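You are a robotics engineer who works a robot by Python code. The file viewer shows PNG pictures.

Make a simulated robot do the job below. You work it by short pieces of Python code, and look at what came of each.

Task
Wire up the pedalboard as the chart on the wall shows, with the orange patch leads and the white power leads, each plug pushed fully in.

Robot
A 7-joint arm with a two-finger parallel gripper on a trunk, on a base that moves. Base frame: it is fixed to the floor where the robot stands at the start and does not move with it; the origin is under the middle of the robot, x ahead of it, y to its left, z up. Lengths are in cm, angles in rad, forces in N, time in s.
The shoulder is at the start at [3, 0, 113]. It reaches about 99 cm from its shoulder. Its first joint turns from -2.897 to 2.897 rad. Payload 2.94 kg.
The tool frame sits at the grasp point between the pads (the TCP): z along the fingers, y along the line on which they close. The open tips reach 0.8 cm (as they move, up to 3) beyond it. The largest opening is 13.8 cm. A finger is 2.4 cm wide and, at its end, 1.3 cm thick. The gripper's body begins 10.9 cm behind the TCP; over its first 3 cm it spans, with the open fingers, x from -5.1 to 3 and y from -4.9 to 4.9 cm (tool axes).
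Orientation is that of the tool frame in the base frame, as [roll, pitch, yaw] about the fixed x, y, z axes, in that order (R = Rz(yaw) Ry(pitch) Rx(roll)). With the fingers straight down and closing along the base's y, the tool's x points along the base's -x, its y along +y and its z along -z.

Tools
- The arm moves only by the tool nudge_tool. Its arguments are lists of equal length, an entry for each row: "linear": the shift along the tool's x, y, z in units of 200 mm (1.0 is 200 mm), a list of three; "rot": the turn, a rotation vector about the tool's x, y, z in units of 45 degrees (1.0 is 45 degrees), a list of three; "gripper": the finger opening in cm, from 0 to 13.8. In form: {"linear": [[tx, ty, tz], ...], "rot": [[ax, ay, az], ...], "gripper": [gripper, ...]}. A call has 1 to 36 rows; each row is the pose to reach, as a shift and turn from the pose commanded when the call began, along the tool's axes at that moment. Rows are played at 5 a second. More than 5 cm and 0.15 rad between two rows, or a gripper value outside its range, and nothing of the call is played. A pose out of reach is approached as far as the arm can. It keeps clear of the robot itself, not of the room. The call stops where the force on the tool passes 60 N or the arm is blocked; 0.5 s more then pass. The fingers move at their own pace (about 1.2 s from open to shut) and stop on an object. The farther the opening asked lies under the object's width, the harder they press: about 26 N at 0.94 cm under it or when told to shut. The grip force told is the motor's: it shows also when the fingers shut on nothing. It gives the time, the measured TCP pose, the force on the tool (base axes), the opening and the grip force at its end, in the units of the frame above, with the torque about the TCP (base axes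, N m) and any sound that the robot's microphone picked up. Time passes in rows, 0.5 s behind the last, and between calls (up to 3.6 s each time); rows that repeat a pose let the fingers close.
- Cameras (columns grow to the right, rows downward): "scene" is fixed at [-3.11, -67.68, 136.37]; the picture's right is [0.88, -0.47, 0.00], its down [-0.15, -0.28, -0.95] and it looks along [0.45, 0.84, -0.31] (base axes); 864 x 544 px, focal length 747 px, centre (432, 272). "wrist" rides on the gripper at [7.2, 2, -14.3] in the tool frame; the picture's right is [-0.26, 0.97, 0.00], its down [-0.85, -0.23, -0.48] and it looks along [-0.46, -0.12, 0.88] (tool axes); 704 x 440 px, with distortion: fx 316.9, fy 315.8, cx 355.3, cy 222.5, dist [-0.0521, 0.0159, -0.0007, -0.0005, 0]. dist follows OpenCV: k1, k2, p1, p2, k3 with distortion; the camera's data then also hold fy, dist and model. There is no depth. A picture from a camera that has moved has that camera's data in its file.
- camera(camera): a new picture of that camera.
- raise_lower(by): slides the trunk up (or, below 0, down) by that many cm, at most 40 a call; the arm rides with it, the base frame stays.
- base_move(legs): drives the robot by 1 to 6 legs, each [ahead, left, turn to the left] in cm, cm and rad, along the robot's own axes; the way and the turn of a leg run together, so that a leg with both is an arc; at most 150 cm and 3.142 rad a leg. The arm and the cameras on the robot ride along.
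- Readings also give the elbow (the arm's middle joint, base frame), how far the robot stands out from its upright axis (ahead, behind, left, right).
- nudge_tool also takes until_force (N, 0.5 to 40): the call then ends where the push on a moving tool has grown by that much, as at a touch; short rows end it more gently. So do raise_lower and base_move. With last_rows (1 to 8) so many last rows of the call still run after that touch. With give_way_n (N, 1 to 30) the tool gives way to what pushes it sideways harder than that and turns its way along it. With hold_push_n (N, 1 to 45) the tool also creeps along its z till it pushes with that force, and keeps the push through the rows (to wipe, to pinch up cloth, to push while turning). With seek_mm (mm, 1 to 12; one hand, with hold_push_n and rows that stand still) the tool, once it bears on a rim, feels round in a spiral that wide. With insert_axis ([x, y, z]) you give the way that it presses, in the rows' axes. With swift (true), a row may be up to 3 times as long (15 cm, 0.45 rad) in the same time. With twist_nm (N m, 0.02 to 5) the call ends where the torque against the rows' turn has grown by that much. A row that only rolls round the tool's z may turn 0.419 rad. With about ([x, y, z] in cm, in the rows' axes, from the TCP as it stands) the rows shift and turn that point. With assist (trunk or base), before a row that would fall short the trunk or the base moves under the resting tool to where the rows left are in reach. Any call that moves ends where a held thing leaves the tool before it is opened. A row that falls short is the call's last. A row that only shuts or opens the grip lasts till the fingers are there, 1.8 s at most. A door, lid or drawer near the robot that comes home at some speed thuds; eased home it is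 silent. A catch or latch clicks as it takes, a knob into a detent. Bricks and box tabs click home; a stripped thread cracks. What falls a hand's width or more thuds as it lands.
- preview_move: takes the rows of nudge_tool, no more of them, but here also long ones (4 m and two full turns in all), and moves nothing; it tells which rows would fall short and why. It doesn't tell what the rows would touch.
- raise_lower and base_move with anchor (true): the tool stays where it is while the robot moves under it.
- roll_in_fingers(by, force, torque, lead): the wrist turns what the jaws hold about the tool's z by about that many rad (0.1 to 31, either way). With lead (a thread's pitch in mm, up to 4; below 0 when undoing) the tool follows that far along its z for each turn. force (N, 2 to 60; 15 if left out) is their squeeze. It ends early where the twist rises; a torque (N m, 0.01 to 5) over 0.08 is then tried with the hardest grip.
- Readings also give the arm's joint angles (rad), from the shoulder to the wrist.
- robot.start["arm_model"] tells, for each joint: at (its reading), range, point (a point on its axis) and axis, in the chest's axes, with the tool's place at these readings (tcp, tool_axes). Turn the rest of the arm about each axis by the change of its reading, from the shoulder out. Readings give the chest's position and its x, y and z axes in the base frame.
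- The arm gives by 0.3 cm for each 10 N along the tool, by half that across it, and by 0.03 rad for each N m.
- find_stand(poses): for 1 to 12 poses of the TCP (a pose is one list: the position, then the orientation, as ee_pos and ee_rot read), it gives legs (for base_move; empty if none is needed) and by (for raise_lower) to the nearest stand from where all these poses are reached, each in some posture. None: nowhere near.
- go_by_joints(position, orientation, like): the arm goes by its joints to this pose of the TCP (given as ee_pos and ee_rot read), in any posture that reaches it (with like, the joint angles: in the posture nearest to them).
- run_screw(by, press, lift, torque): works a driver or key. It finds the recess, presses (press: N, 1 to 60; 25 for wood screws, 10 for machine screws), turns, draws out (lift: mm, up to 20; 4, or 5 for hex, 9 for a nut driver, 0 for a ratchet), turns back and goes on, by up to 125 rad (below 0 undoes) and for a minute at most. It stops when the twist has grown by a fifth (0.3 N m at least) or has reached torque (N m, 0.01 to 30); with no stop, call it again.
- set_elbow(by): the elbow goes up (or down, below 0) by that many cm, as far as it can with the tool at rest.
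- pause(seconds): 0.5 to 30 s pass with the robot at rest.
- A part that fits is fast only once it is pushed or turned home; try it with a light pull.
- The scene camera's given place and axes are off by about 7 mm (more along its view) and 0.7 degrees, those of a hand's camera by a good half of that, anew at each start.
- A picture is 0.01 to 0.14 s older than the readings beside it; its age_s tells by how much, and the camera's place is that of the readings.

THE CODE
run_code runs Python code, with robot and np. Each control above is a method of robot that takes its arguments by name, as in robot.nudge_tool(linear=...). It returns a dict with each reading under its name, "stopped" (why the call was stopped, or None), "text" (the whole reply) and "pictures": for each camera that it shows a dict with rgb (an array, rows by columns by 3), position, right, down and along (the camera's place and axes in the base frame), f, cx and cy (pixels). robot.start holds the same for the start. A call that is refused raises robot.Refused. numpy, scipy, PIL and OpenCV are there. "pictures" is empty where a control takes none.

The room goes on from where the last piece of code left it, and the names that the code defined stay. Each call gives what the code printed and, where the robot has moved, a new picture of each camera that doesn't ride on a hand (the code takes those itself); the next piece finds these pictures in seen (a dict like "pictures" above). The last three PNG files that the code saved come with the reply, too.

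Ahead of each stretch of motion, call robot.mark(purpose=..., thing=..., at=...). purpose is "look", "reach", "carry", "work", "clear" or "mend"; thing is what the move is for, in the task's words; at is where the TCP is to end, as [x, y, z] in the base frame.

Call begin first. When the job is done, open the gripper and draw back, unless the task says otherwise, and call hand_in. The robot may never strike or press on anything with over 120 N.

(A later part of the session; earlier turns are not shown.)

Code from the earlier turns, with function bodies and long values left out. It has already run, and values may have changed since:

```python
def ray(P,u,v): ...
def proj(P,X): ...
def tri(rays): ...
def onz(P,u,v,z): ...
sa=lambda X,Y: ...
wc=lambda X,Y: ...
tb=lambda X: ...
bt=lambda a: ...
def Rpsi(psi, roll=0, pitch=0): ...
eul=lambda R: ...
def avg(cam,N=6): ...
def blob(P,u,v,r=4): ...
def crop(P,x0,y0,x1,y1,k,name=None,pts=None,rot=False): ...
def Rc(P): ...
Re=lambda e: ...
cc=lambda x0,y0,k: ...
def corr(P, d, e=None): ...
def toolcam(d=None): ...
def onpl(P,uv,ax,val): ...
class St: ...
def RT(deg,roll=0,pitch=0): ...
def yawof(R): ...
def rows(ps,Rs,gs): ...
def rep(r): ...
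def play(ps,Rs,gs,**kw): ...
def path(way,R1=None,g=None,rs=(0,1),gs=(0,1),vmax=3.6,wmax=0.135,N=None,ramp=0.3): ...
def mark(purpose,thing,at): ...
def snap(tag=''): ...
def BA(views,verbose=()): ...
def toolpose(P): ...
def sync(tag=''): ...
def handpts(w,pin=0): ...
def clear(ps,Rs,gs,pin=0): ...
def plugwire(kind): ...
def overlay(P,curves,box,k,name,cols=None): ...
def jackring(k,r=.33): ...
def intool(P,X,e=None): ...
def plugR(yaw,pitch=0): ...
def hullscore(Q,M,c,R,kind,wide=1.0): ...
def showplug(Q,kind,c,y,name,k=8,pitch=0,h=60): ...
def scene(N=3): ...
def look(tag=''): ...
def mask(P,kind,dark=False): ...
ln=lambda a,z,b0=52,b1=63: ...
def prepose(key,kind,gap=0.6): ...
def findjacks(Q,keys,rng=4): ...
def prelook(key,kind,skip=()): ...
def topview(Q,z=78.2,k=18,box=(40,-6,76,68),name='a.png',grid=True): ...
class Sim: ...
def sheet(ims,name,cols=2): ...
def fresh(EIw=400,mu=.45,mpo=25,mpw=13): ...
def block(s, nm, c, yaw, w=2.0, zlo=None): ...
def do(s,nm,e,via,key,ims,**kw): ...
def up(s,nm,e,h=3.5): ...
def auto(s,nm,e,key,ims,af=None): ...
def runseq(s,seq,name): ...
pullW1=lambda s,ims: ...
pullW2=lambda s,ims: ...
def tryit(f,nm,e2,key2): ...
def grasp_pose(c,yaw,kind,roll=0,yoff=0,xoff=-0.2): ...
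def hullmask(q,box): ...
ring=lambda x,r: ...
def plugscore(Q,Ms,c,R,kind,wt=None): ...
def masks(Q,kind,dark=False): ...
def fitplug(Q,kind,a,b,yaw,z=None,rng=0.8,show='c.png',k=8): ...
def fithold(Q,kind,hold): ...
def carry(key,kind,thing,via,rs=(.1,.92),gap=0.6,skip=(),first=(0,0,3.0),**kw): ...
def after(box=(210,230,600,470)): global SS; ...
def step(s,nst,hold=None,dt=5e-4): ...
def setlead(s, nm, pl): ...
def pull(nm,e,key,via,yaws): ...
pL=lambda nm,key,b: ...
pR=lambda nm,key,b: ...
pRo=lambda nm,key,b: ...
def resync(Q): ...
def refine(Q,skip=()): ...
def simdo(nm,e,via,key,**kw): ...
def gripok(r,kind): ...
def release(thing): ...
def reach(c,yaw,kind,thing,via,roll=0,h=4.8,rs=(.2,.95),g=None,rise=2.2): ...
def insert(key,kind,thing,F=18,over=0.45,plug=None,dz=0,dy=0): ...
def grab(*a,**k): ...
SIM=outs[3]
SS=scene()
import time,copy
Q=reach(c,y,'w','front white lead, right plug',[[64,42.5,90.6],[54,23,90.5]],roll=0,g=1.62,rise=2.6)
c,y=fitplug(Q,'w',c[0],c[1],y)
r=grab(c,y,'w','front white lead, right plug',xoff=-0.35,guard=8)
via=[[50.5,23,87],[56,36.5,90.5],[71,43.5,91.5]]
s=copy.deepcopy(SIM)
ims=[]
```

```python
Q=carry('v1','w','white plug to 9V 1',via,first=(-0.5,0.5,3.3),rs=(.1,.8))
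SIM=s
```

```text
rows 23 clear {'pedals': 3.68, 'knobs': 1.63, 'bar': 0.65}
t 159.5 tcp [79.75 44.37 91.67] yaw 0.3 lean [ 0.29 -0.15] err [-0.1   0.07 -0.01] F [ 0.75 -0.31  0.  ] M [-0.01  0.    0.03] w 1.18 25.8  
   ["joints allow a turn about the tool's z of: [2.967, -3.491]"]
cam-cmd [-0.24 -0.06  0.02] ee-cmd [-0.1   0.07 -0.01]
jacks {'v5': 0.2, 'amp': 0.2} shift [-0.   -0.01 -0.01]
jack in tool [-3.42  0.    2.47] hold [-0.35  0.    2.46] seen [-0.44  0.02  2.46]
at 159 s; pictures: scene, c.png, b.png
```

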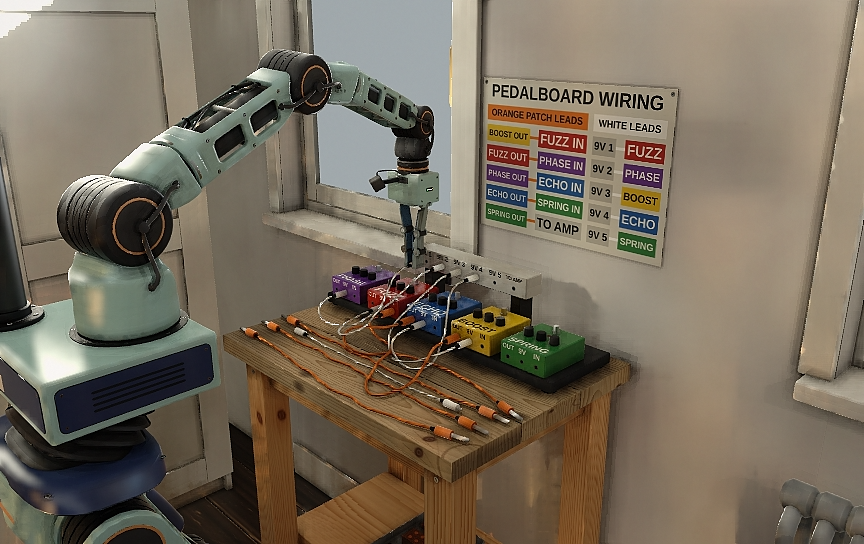

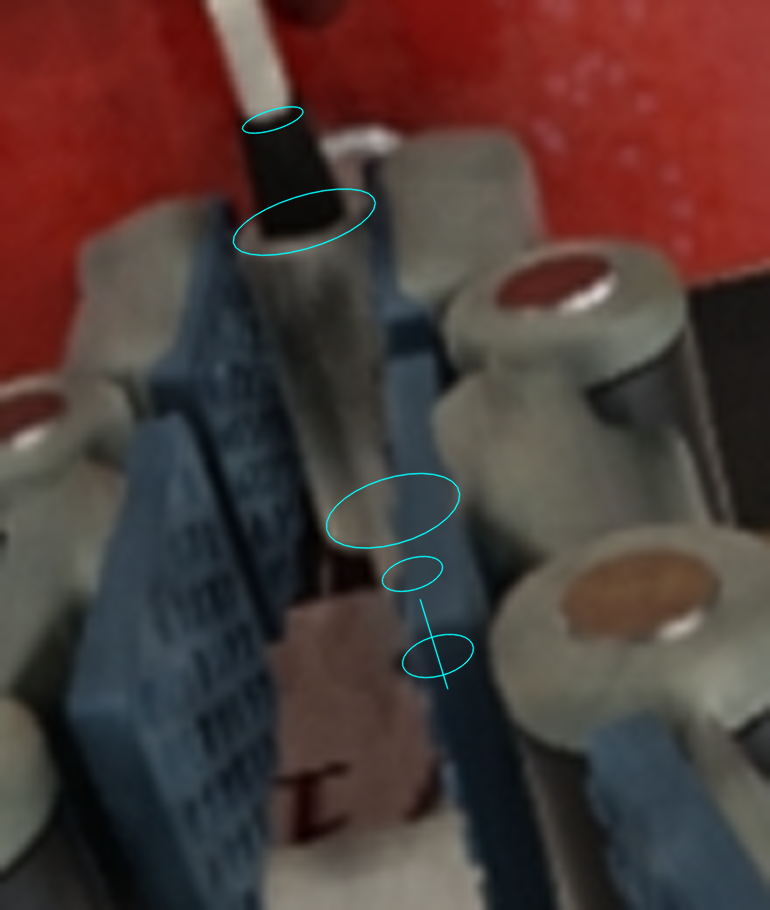

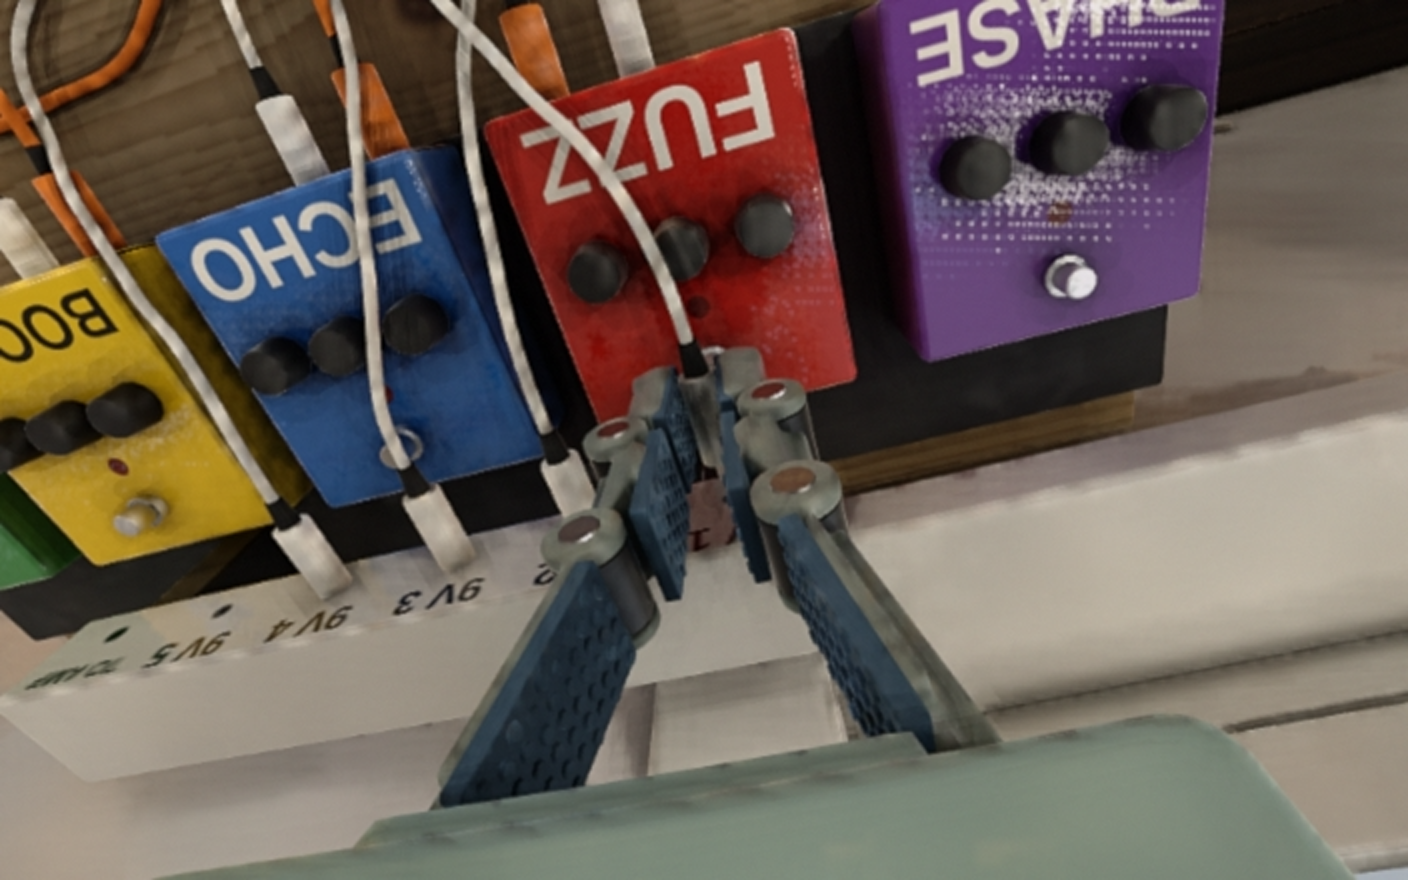

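```python
print(insert('v1','w','white plug into 9V 1')); after()
```

```text
travel 1.55 gap 0.60 side [-0.    0.01  0.  ]
t 161.1 tcp [81.48 44.42 91.55] yaw -0.0 lean [-0.74  0.03] err [-0.23  0.12 -0.13] F [-8.02 -1.65 -1.5 ] M [-0.06  0.17 -0.04] w 1.18 25.6  
   ["joints allow a turn about the tool's z of: [2.967, -3.491]", 'heard: snap']
past home by 0.22
t 161.7 tcp [81.45 44.42 91.51] yaw -0.0 lean [ 0.11 -0.03] err [ 0.33  0.12 -0.17] F [ 3.84 -0.74 -1.6 ] M [-0.04 -0.07  0.  ] w 1.18 26.0  
   ["joints allow a turn about the tool's z of: [2.967, -3.491]"]
True
at 162 s; pictures: scene, c.png, a.png, b.png
```

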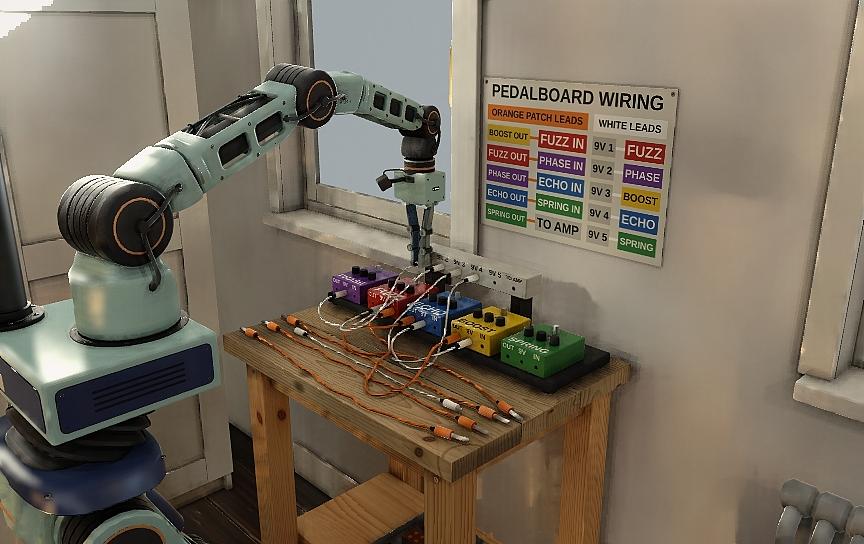

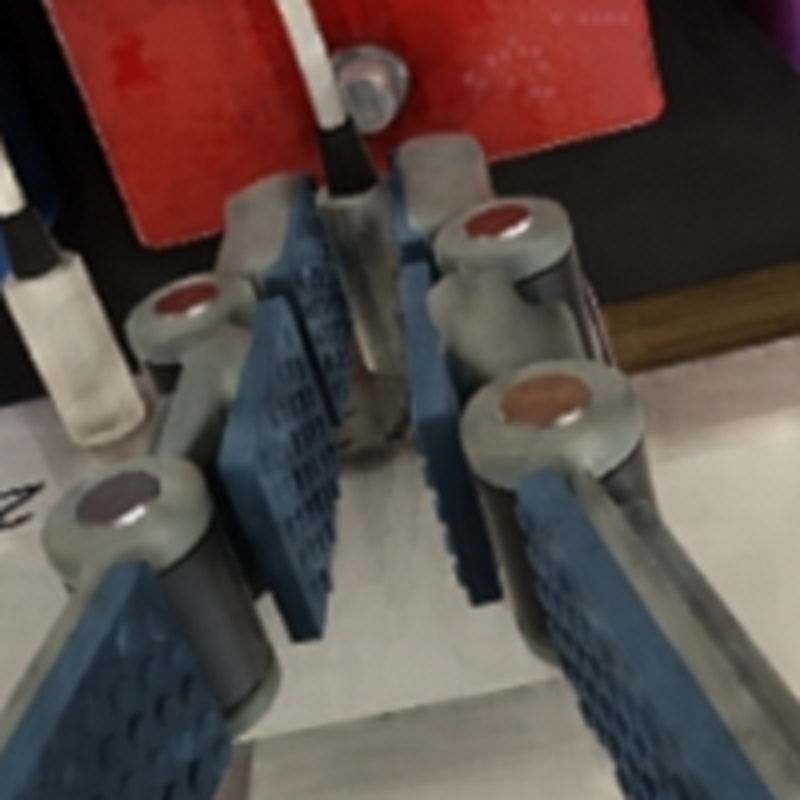

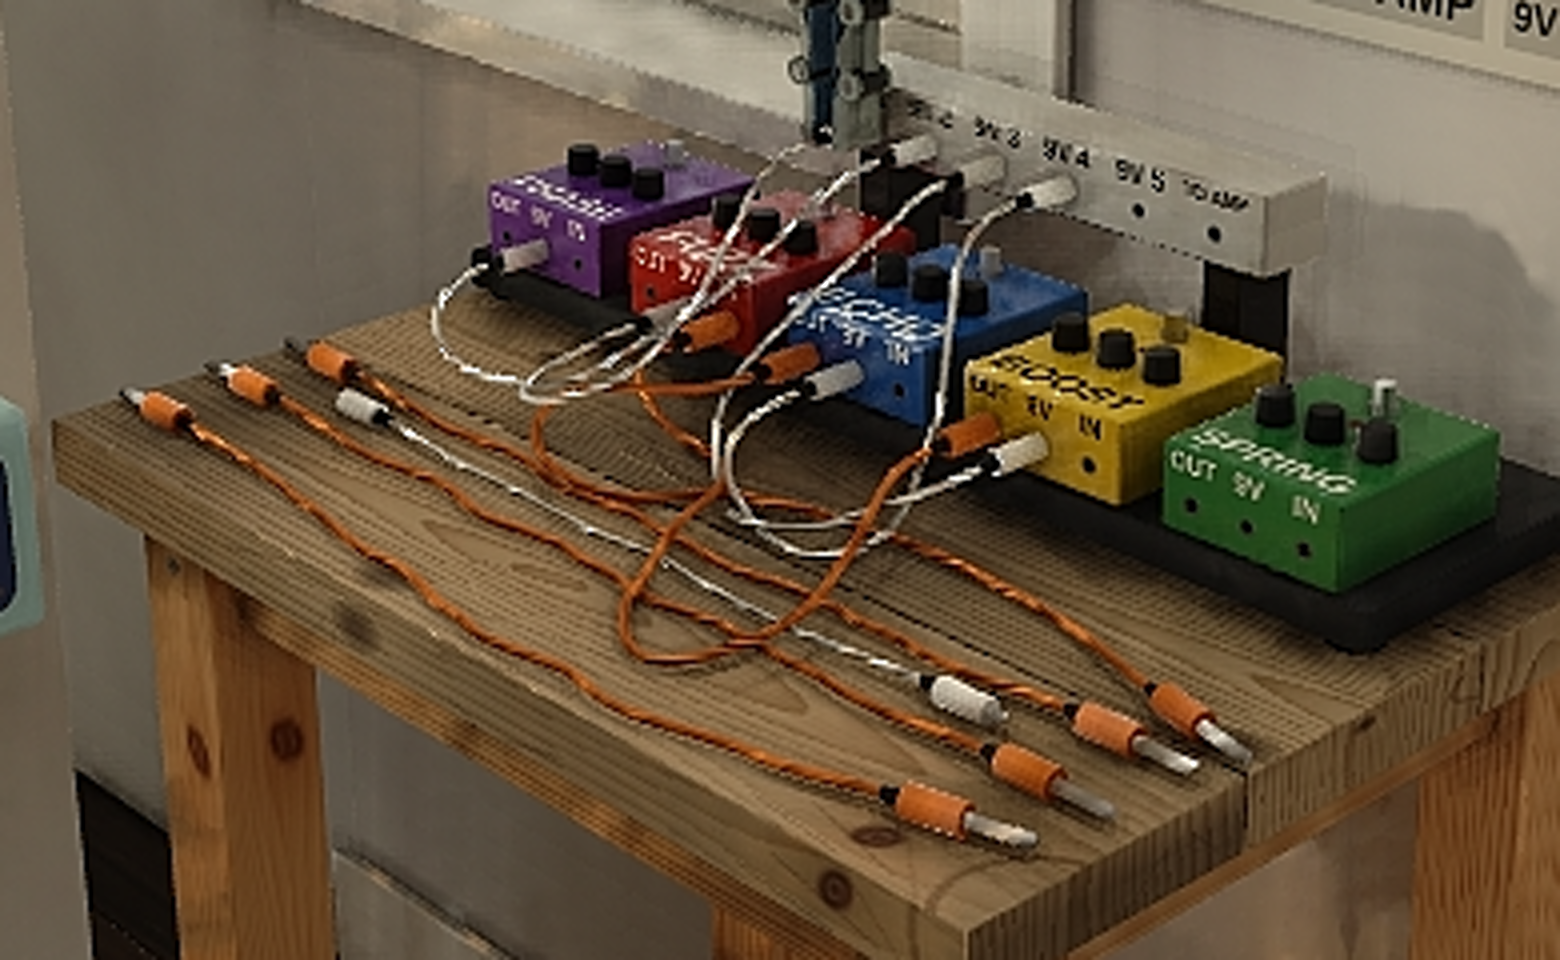

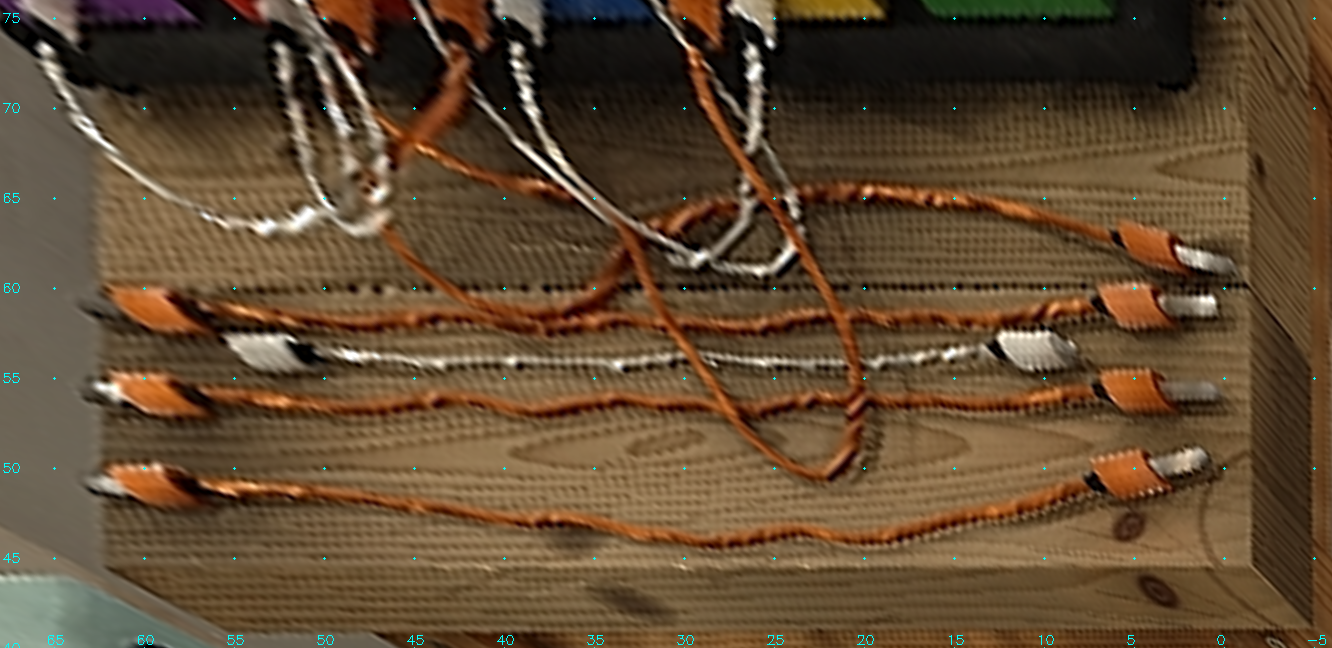

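```python
c,y=fitplug(SS,'o',58.45,4.3,-90,show=None);cb,yb=fitplug(SS,'o',61.5,3.7,-108,show=None)
release('white plug in 9V 1')
Q=reach(c,y,'o','orange lead, right plug',[[76,39,95.3],[62,13,92]],roll=-3,g=1.8,rise=2.4)
cb,yb=fitplug(Q,'o',cb[0],cb[1],yb,show='a.png');c,y=fitplug(Q,'o',c[0],c[1],y)
```

```text
plug [58.52  4.7  78.56] yaw -98.7 score 25
plug [62.05  4.4  78.56] yaw -107.3 score 24
t 162.3 tcp [81.29 44.35 91.68] yaw -0.0 lean [-0.17  0.44] err [ 0.05  0.08 -0.  ] F [-0.03 -0.1  -0.2 ] M [ 0.03  0.01 -0.01] w 1.97 0.0  
   ["joints allow a turn about the tool's z of: [2.967, -3.491]"]
rows 21 clear {'pedals': 4.25, 'knobs': 2.2, 'bar': 0.32}
t 167.0 tcp [58.46  5.06 85.88] yaw -98.8 lean [ 2.78 -0.25] err [0.04 0.15 0.04] F [ 0.   0.  -0.4] M [ 0.01 -0.01 -0.04] w 1.78 0.2  
   ["joints allow a turn about the tool's z of: [2.618, -5.061]"]
cam-cmd [-0.12  0.07  0.13] ee-cmd [0.04 0.15 0.04]
jacks {'sp9': 0.1, 'spI': 0.3} shift [0.04 0.03 0.  ]
plug [61.64  3.37 78.56] yaw -104.7 score 188
plug [58.41  4.31 78.56] yaw -92.1 score 328
at 167 s; pictures: scene, b.png, a.png, c.png
```

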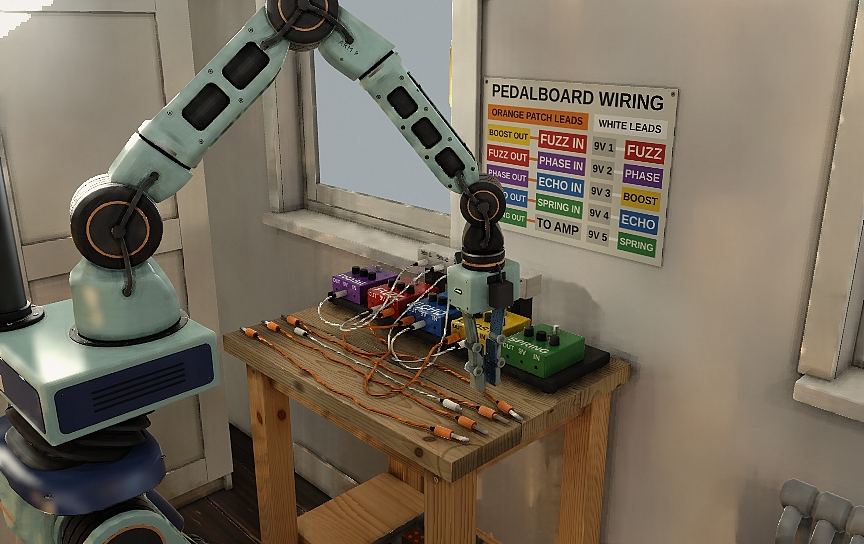

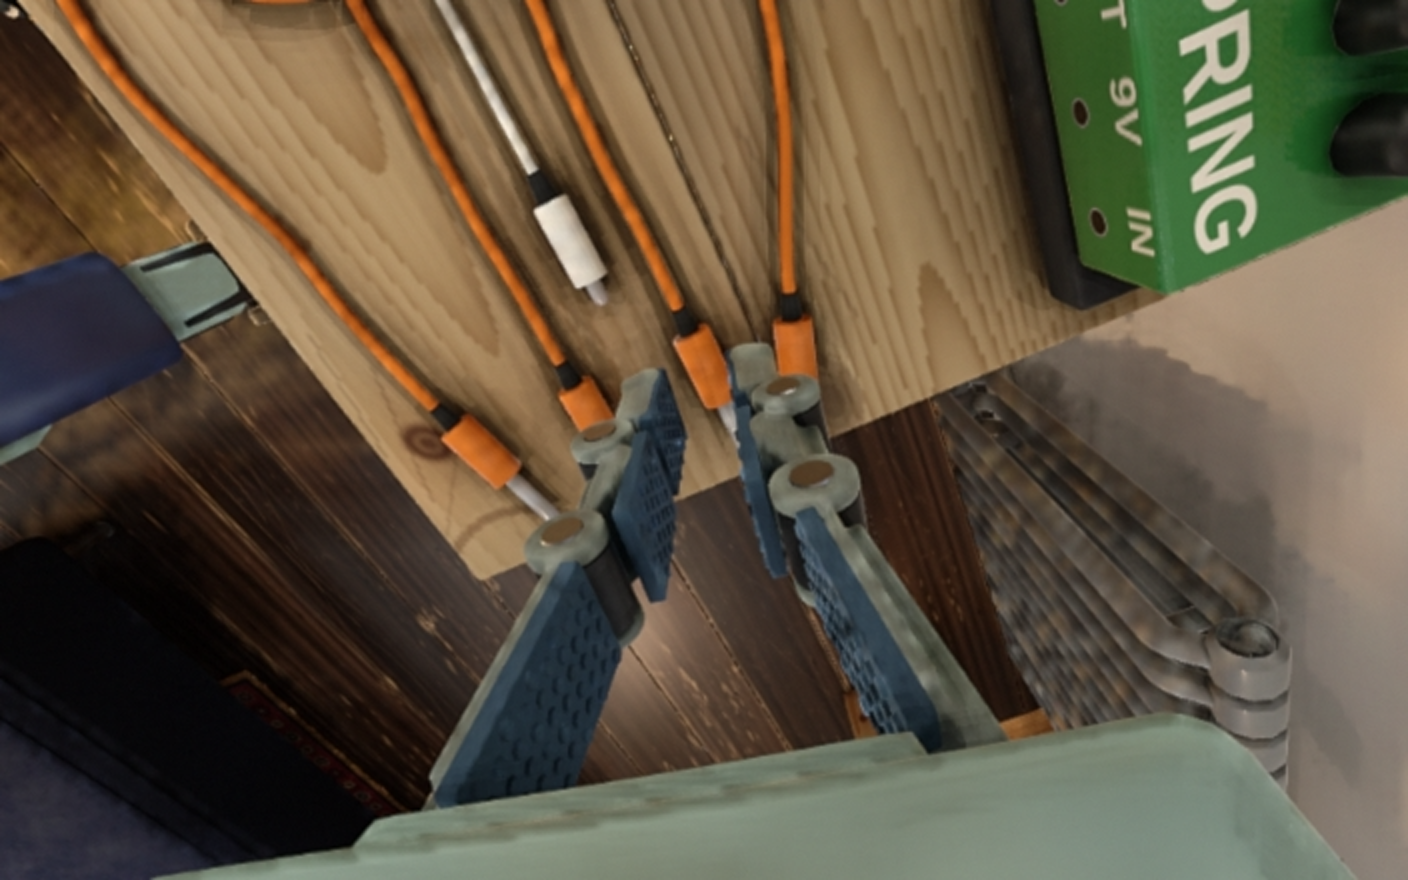

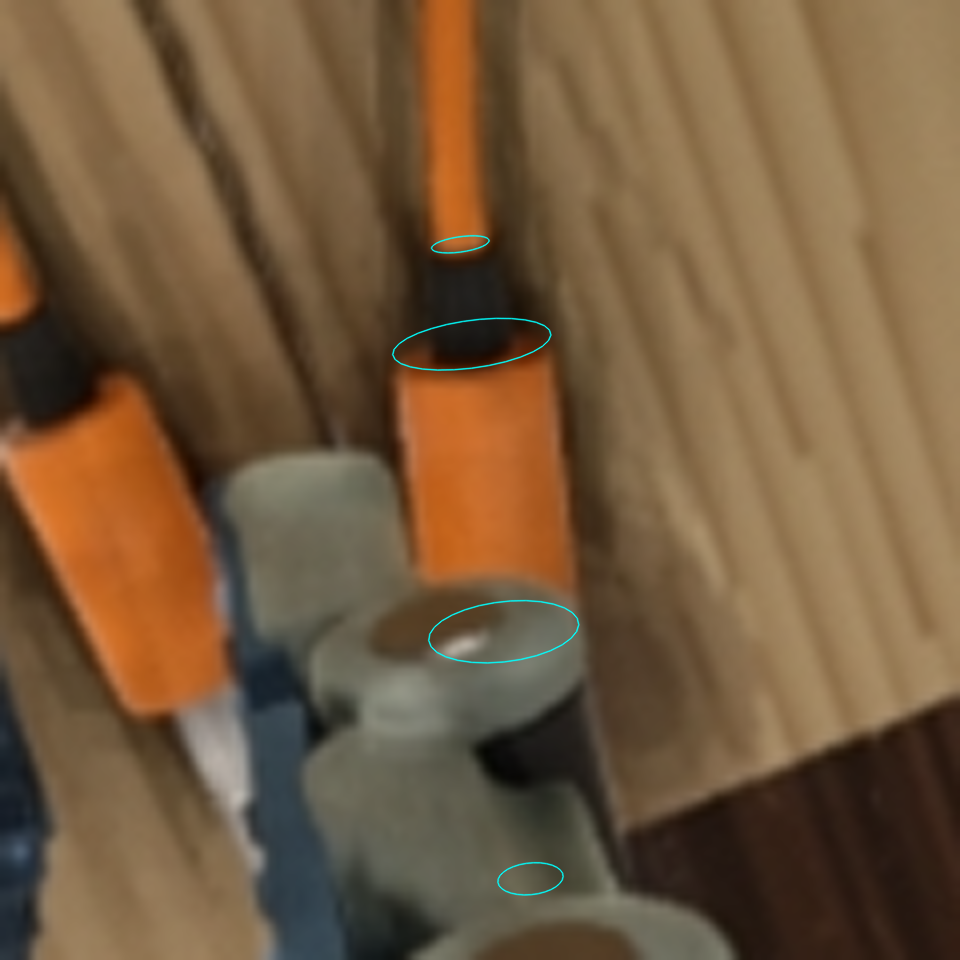

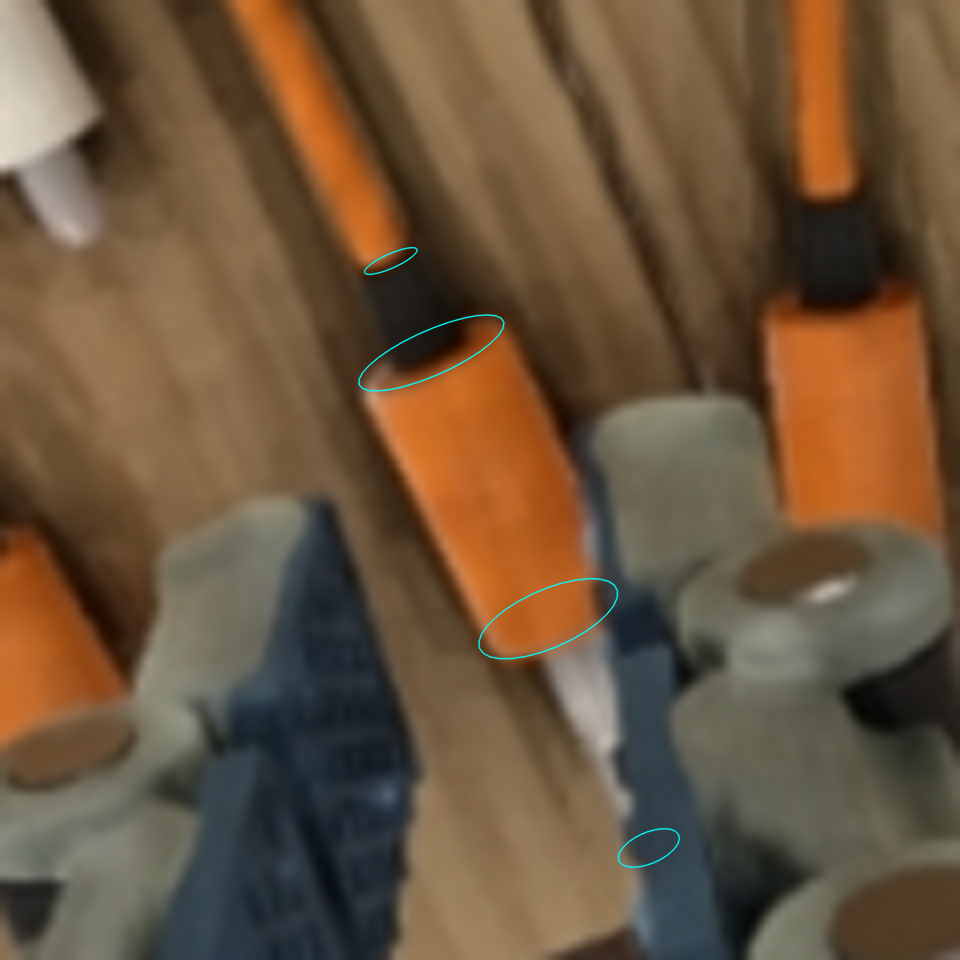

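```python
r=grab(c,y,'o','orange lead, right plug',roll=-2,guard=8);ok=gripok(r,'o');print(ok)
if ok:
    via=[[57.5,17,88.5],[62.5,28,86.5]]
    Q=carry('ecI','o','orange plug to ECHO IN',via,first=(-0.2,0.3,3.3))
    im=simdo('oc','R',[up(SIM,'oc','R')]+via,'ecI')
```

```text
rows 5 clear {'pedals': 9.33, 'knobs': 12.51, 'bar': 22.51}
t 170.3 tcp [58.44  4.55 80.93] yaw -92.1 lean [2.1 0.1] err [ 0.1   0.04 -0.09] F [-0.5  -0.69  0.3 ] M [ 0.01 -0.01  0.  ] w 1.43 23.3  
   ['mean force: [-0.15, 0.14, 0.03]', "joints allow a turn about the tool's z of: [2.793, -4.887]"]
hold [-0.2   0.    2.43]
True
rows 18 clear {'pedals': 0.38, 'knobs': 3.98, 'bar': 12.57}
t 174.3 tcp [65.81 29.2  84.31] yaw -0.1 lean [0.23 0.09] err [ 0.1   0.03 -0.18] F [-0.48  0.13  0.3 ] M [-0.03 -0.03  0.  ] w 1.43 23.3  
   ["joints allow a turn about the tool's z of: [3.84, -3.84]"]
cam-cmd [ 0.05  0.08 -0.13] ee-cmd [ 0.1   0.03 -0.18]
jacks {'fuO': 0.2, 'boI': 0.1, 'spO': 0.2, 'spI': 0.3} shift [-0.01  0.02 -0.01]
jack in tool [-5.16 -0.06  2.33] hold [-0.2   0.    2.43] seen [-0.2   0.01  2.43]
oc R from [58.45  4.41 78.59] yaw -89 pitch 4 {} -> ecI {} {} | other [58.42 58.81 78.59] yaw 93
at 174 s; pictures: scene, a.png, c.png, b.png
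```

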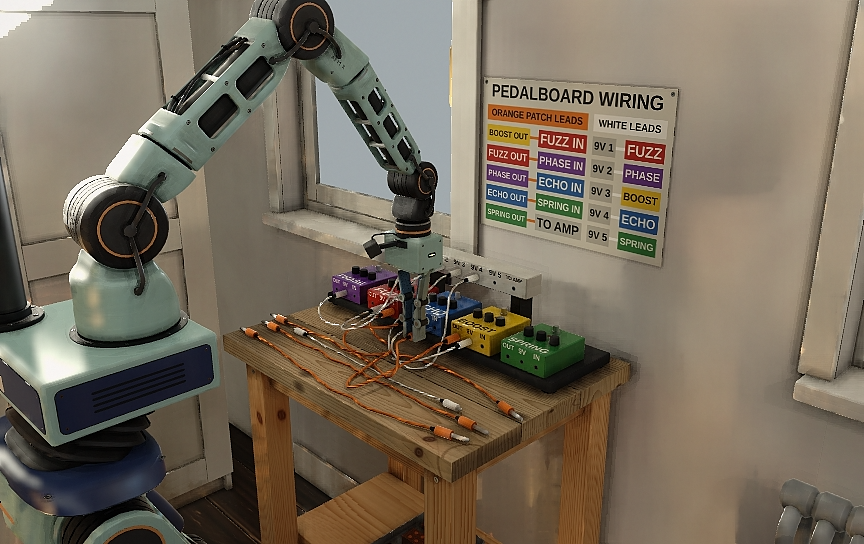

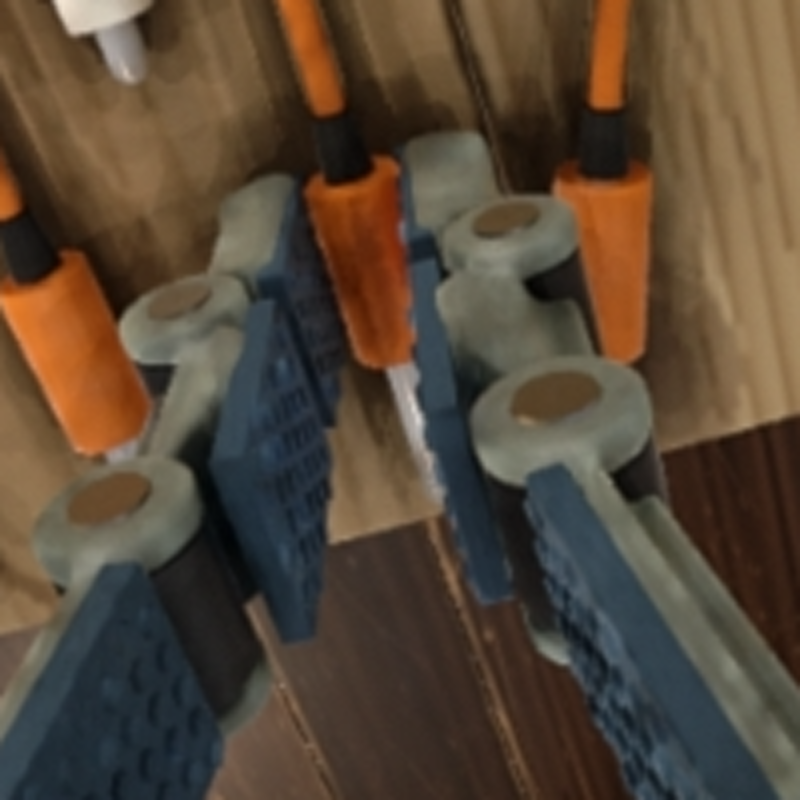

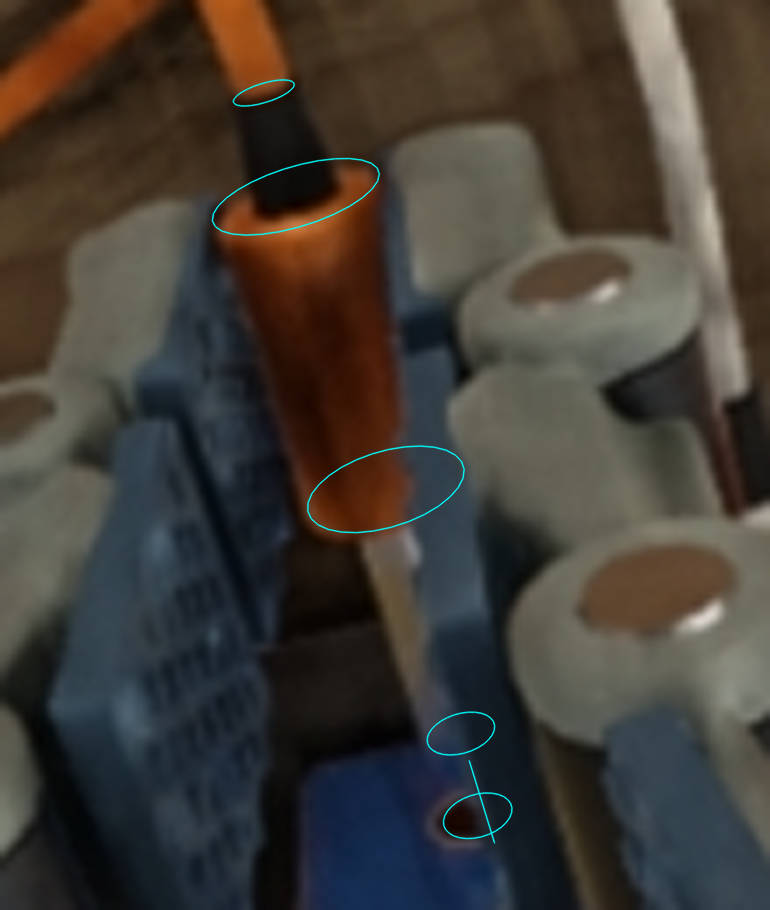

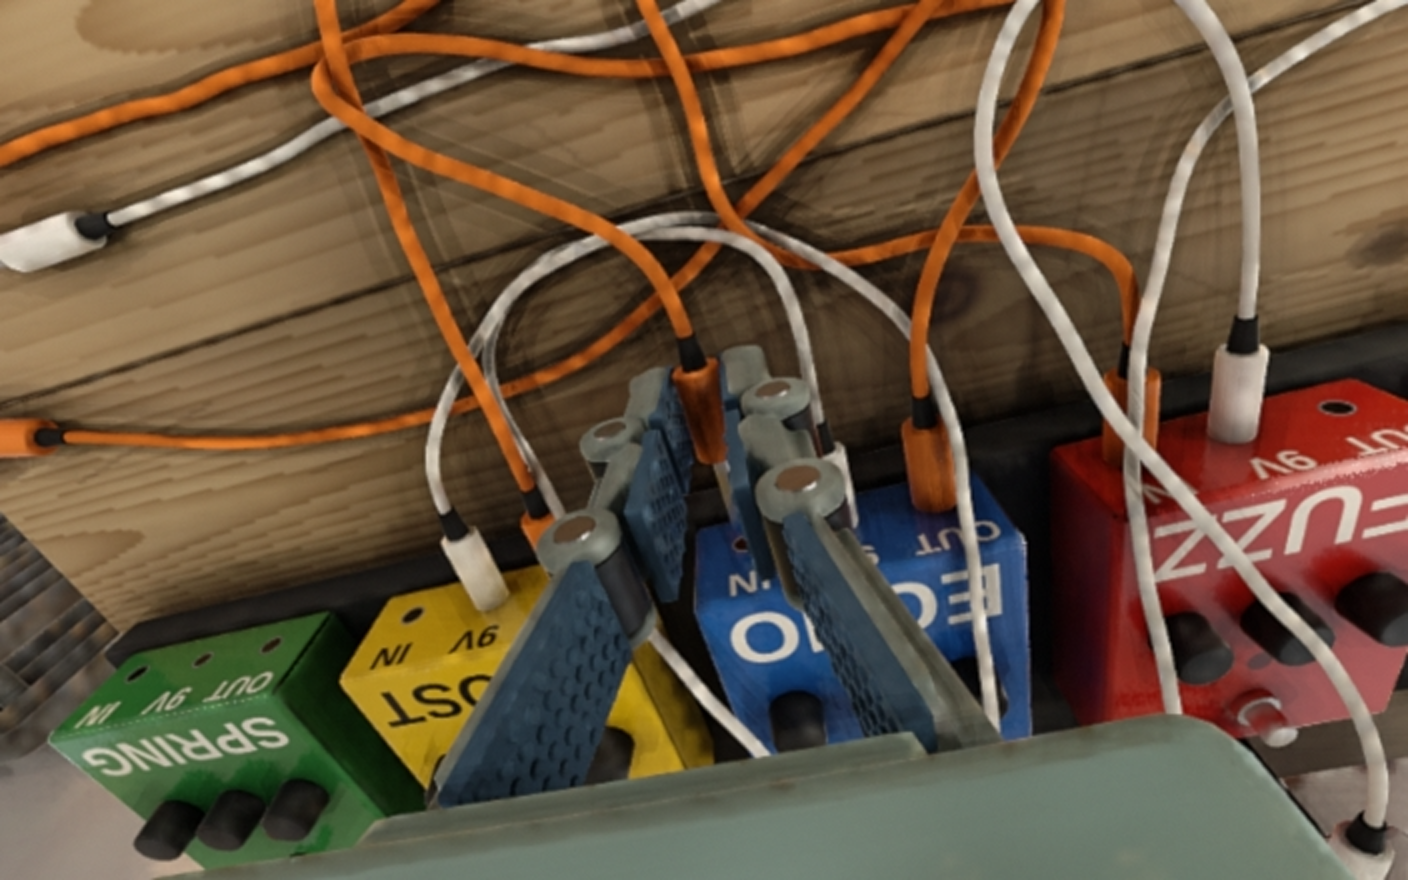

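```python
print(insert('ecI','o','orange plug into ECHO IN',dy=-0.05)); after()
```

```text
travel 3.59 gap 0.59 side [-0.   -0.11  0.11]
t 176.9 tcp [69.23 29.18 84.6 ] yaw 0.1 lean [-0.69 -0.03] err [-0.56  0.06  0.11] F [-8.53  2.54 -0.8 ] M [0.07 0.22 0.1 ] w 1.43 23.4  
   ["joints allow a turn about the tool's z of: [3.665, -3.665]", 'heard: snap']
past home by -0.11
t 177.6 tcp [69.21 29.18 84.55] yaw 0.1 lean [0.06 0.09] err [0.17 0.06 0.06] F [ 5.67  0.63 -2.9 ] M [-0.03  0.06  0.06] w 1.43 23.3  
   ["joints allow a turn about the tool's z of: [3.665, -3.665]"]
True
at 178 s; pictures: scene, c.png, a.png, b.png
```

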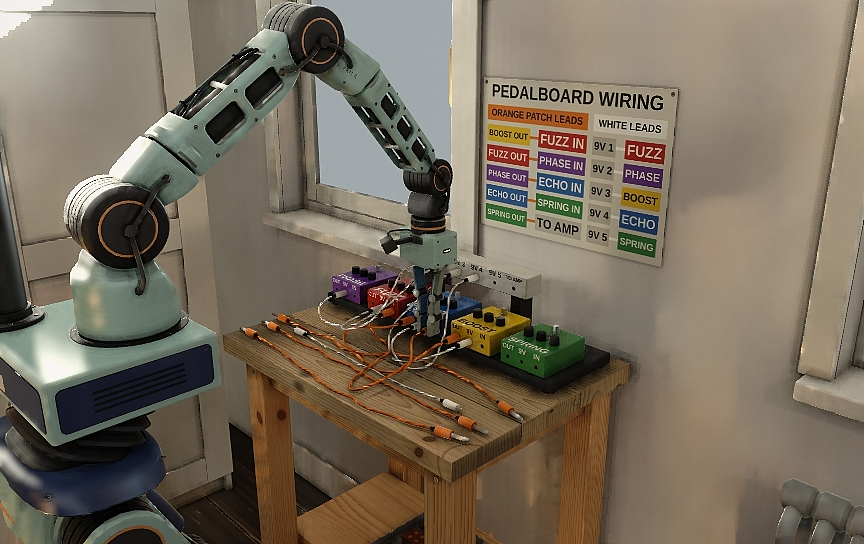

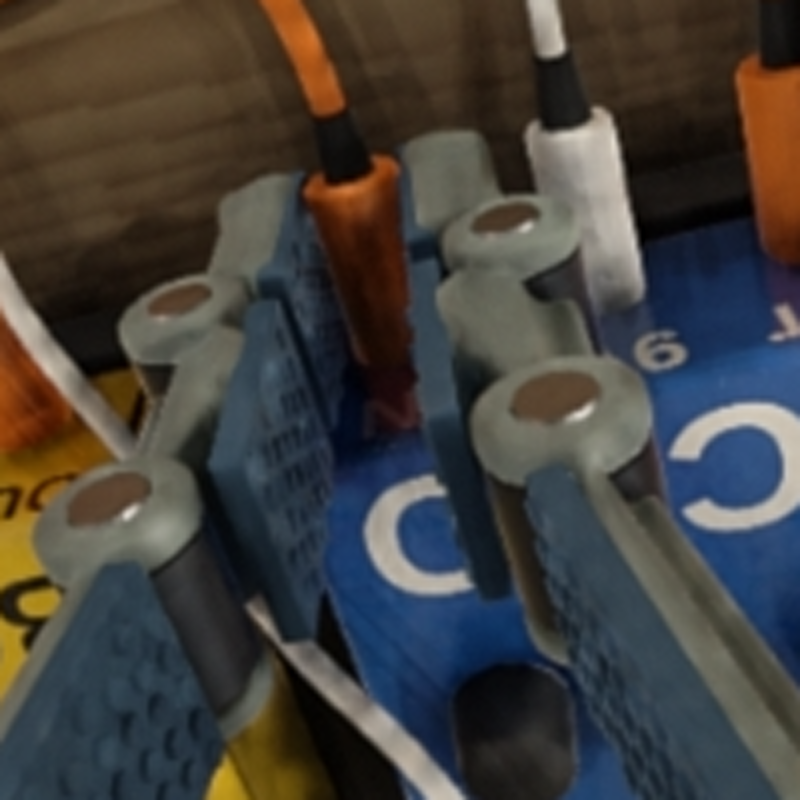

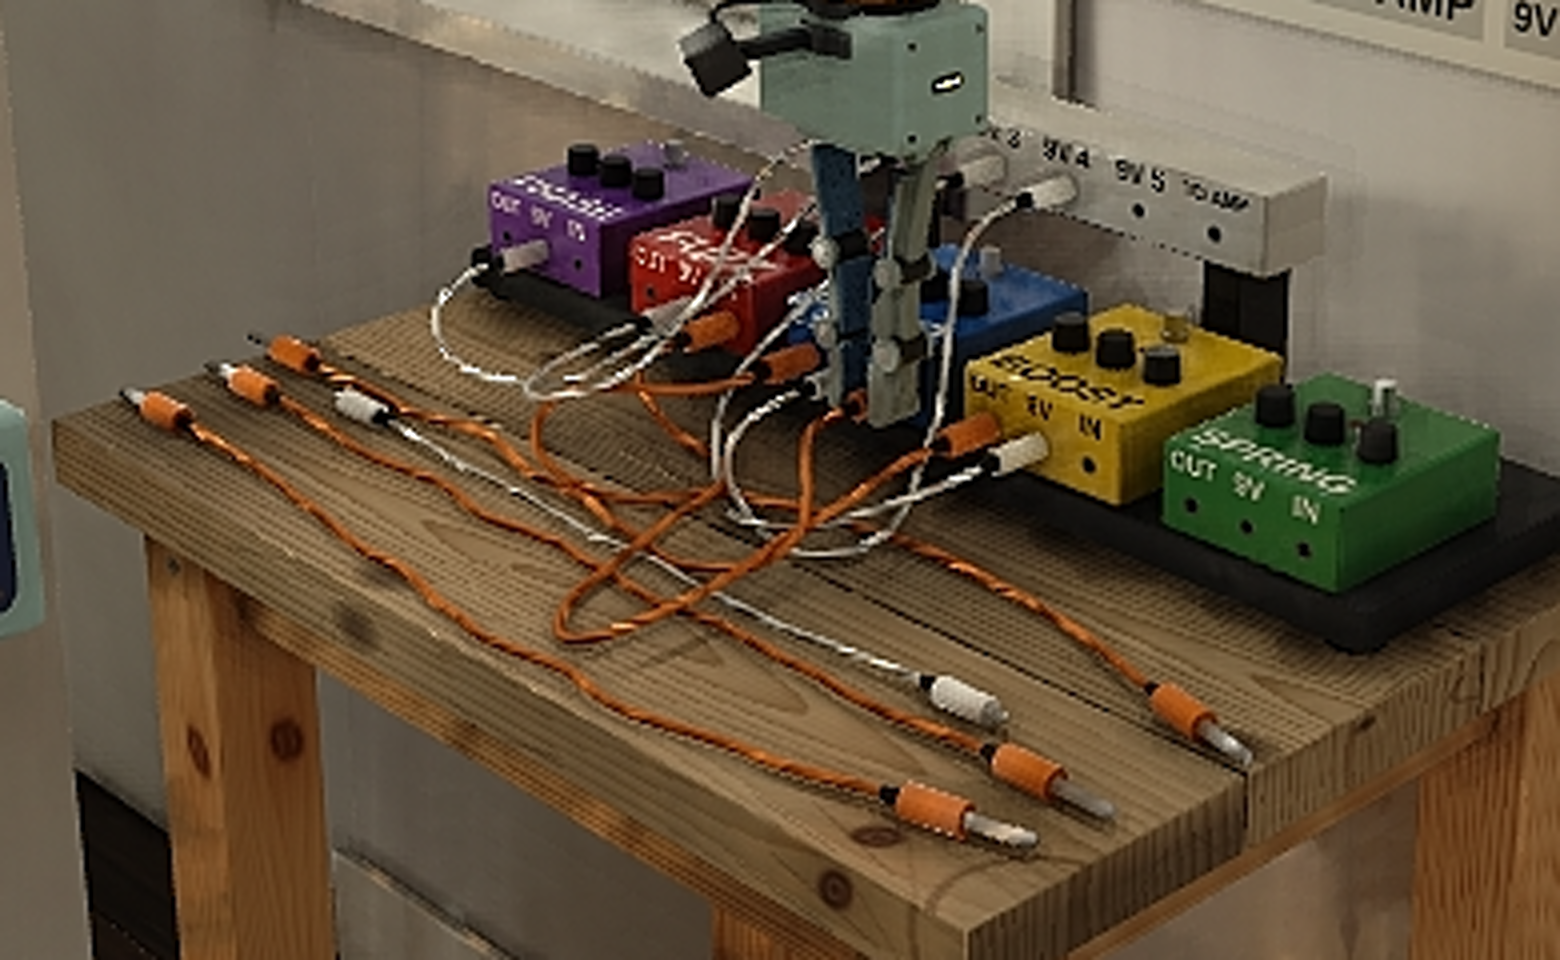

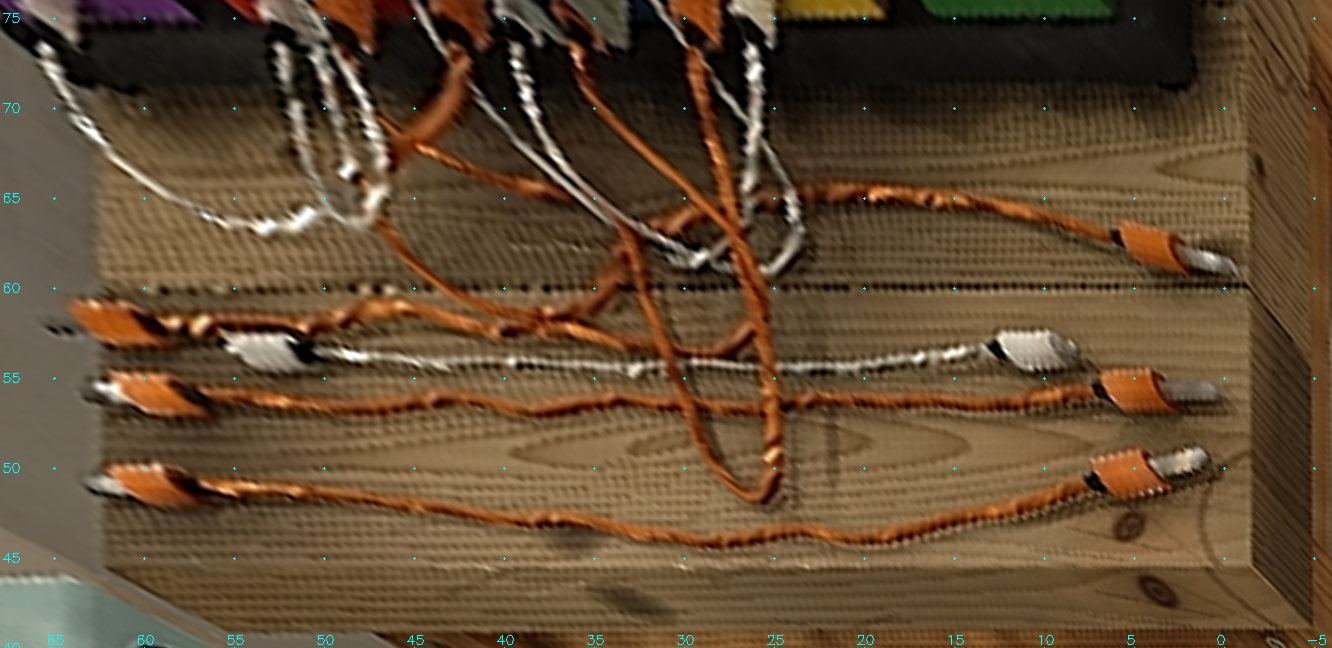

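```python
s4=runseq(copy.deepcopy(SIM),['wc R sp9','od R spO','ob R spI','od L amp','wc L v5','oc L phO','oe L phI','oe R fuO'],'a.png')
SIM.onscene(SS,(210,230,600,470),4,'c.png')
```

```text
wc R from [56.14 10.23 78.49] yaw -85 pitch 4 {'od': (-2.3, -0.2)} -> sp9 {} {} | other [55.35 42.31 78.49] yaw 85
od R from [53.79  4.42 78.59] yaw -90 pitch 4 {} -> spO {} {} | other [53.78 56.74 78.59] yaw 88
ob R from [63.02  3.72 78.6 ] yaw -119 pitch 5 {} -> spI {} {} | other [69.49 35.36 82.06] yaw -0
od L from [53.77 56.6  78.59] yaw 88 pitch 4 {} -> amp {} {} | other [69.56 10.98 82.06] yaw -0
wc L from [55.3  41.94 78.49] yaw 84 pitch 4 {'oc': (-1.8, -0.4)} -> v5 {} {} | other [69.57  7.87 82.06] yaw -0
oc L from [58.46 58.81 78.59] yaw 87 pitch 4 {} -> phO {} {} | other [69.52 29.17 82.06] yaw 0
oe L from [48.64 58.16 78.59] yaw 86 pitch 4 {} -> phI {} {} | other [48.64  9.13 78.59] yaw -87
oe R from [48.64  9.13 78.59] yaw -87 pitch 4 {} -> fuO {} {} | other [69.47 53.6  82.06] yaw -0
at 178 s; pictures: a.png, c.png
```

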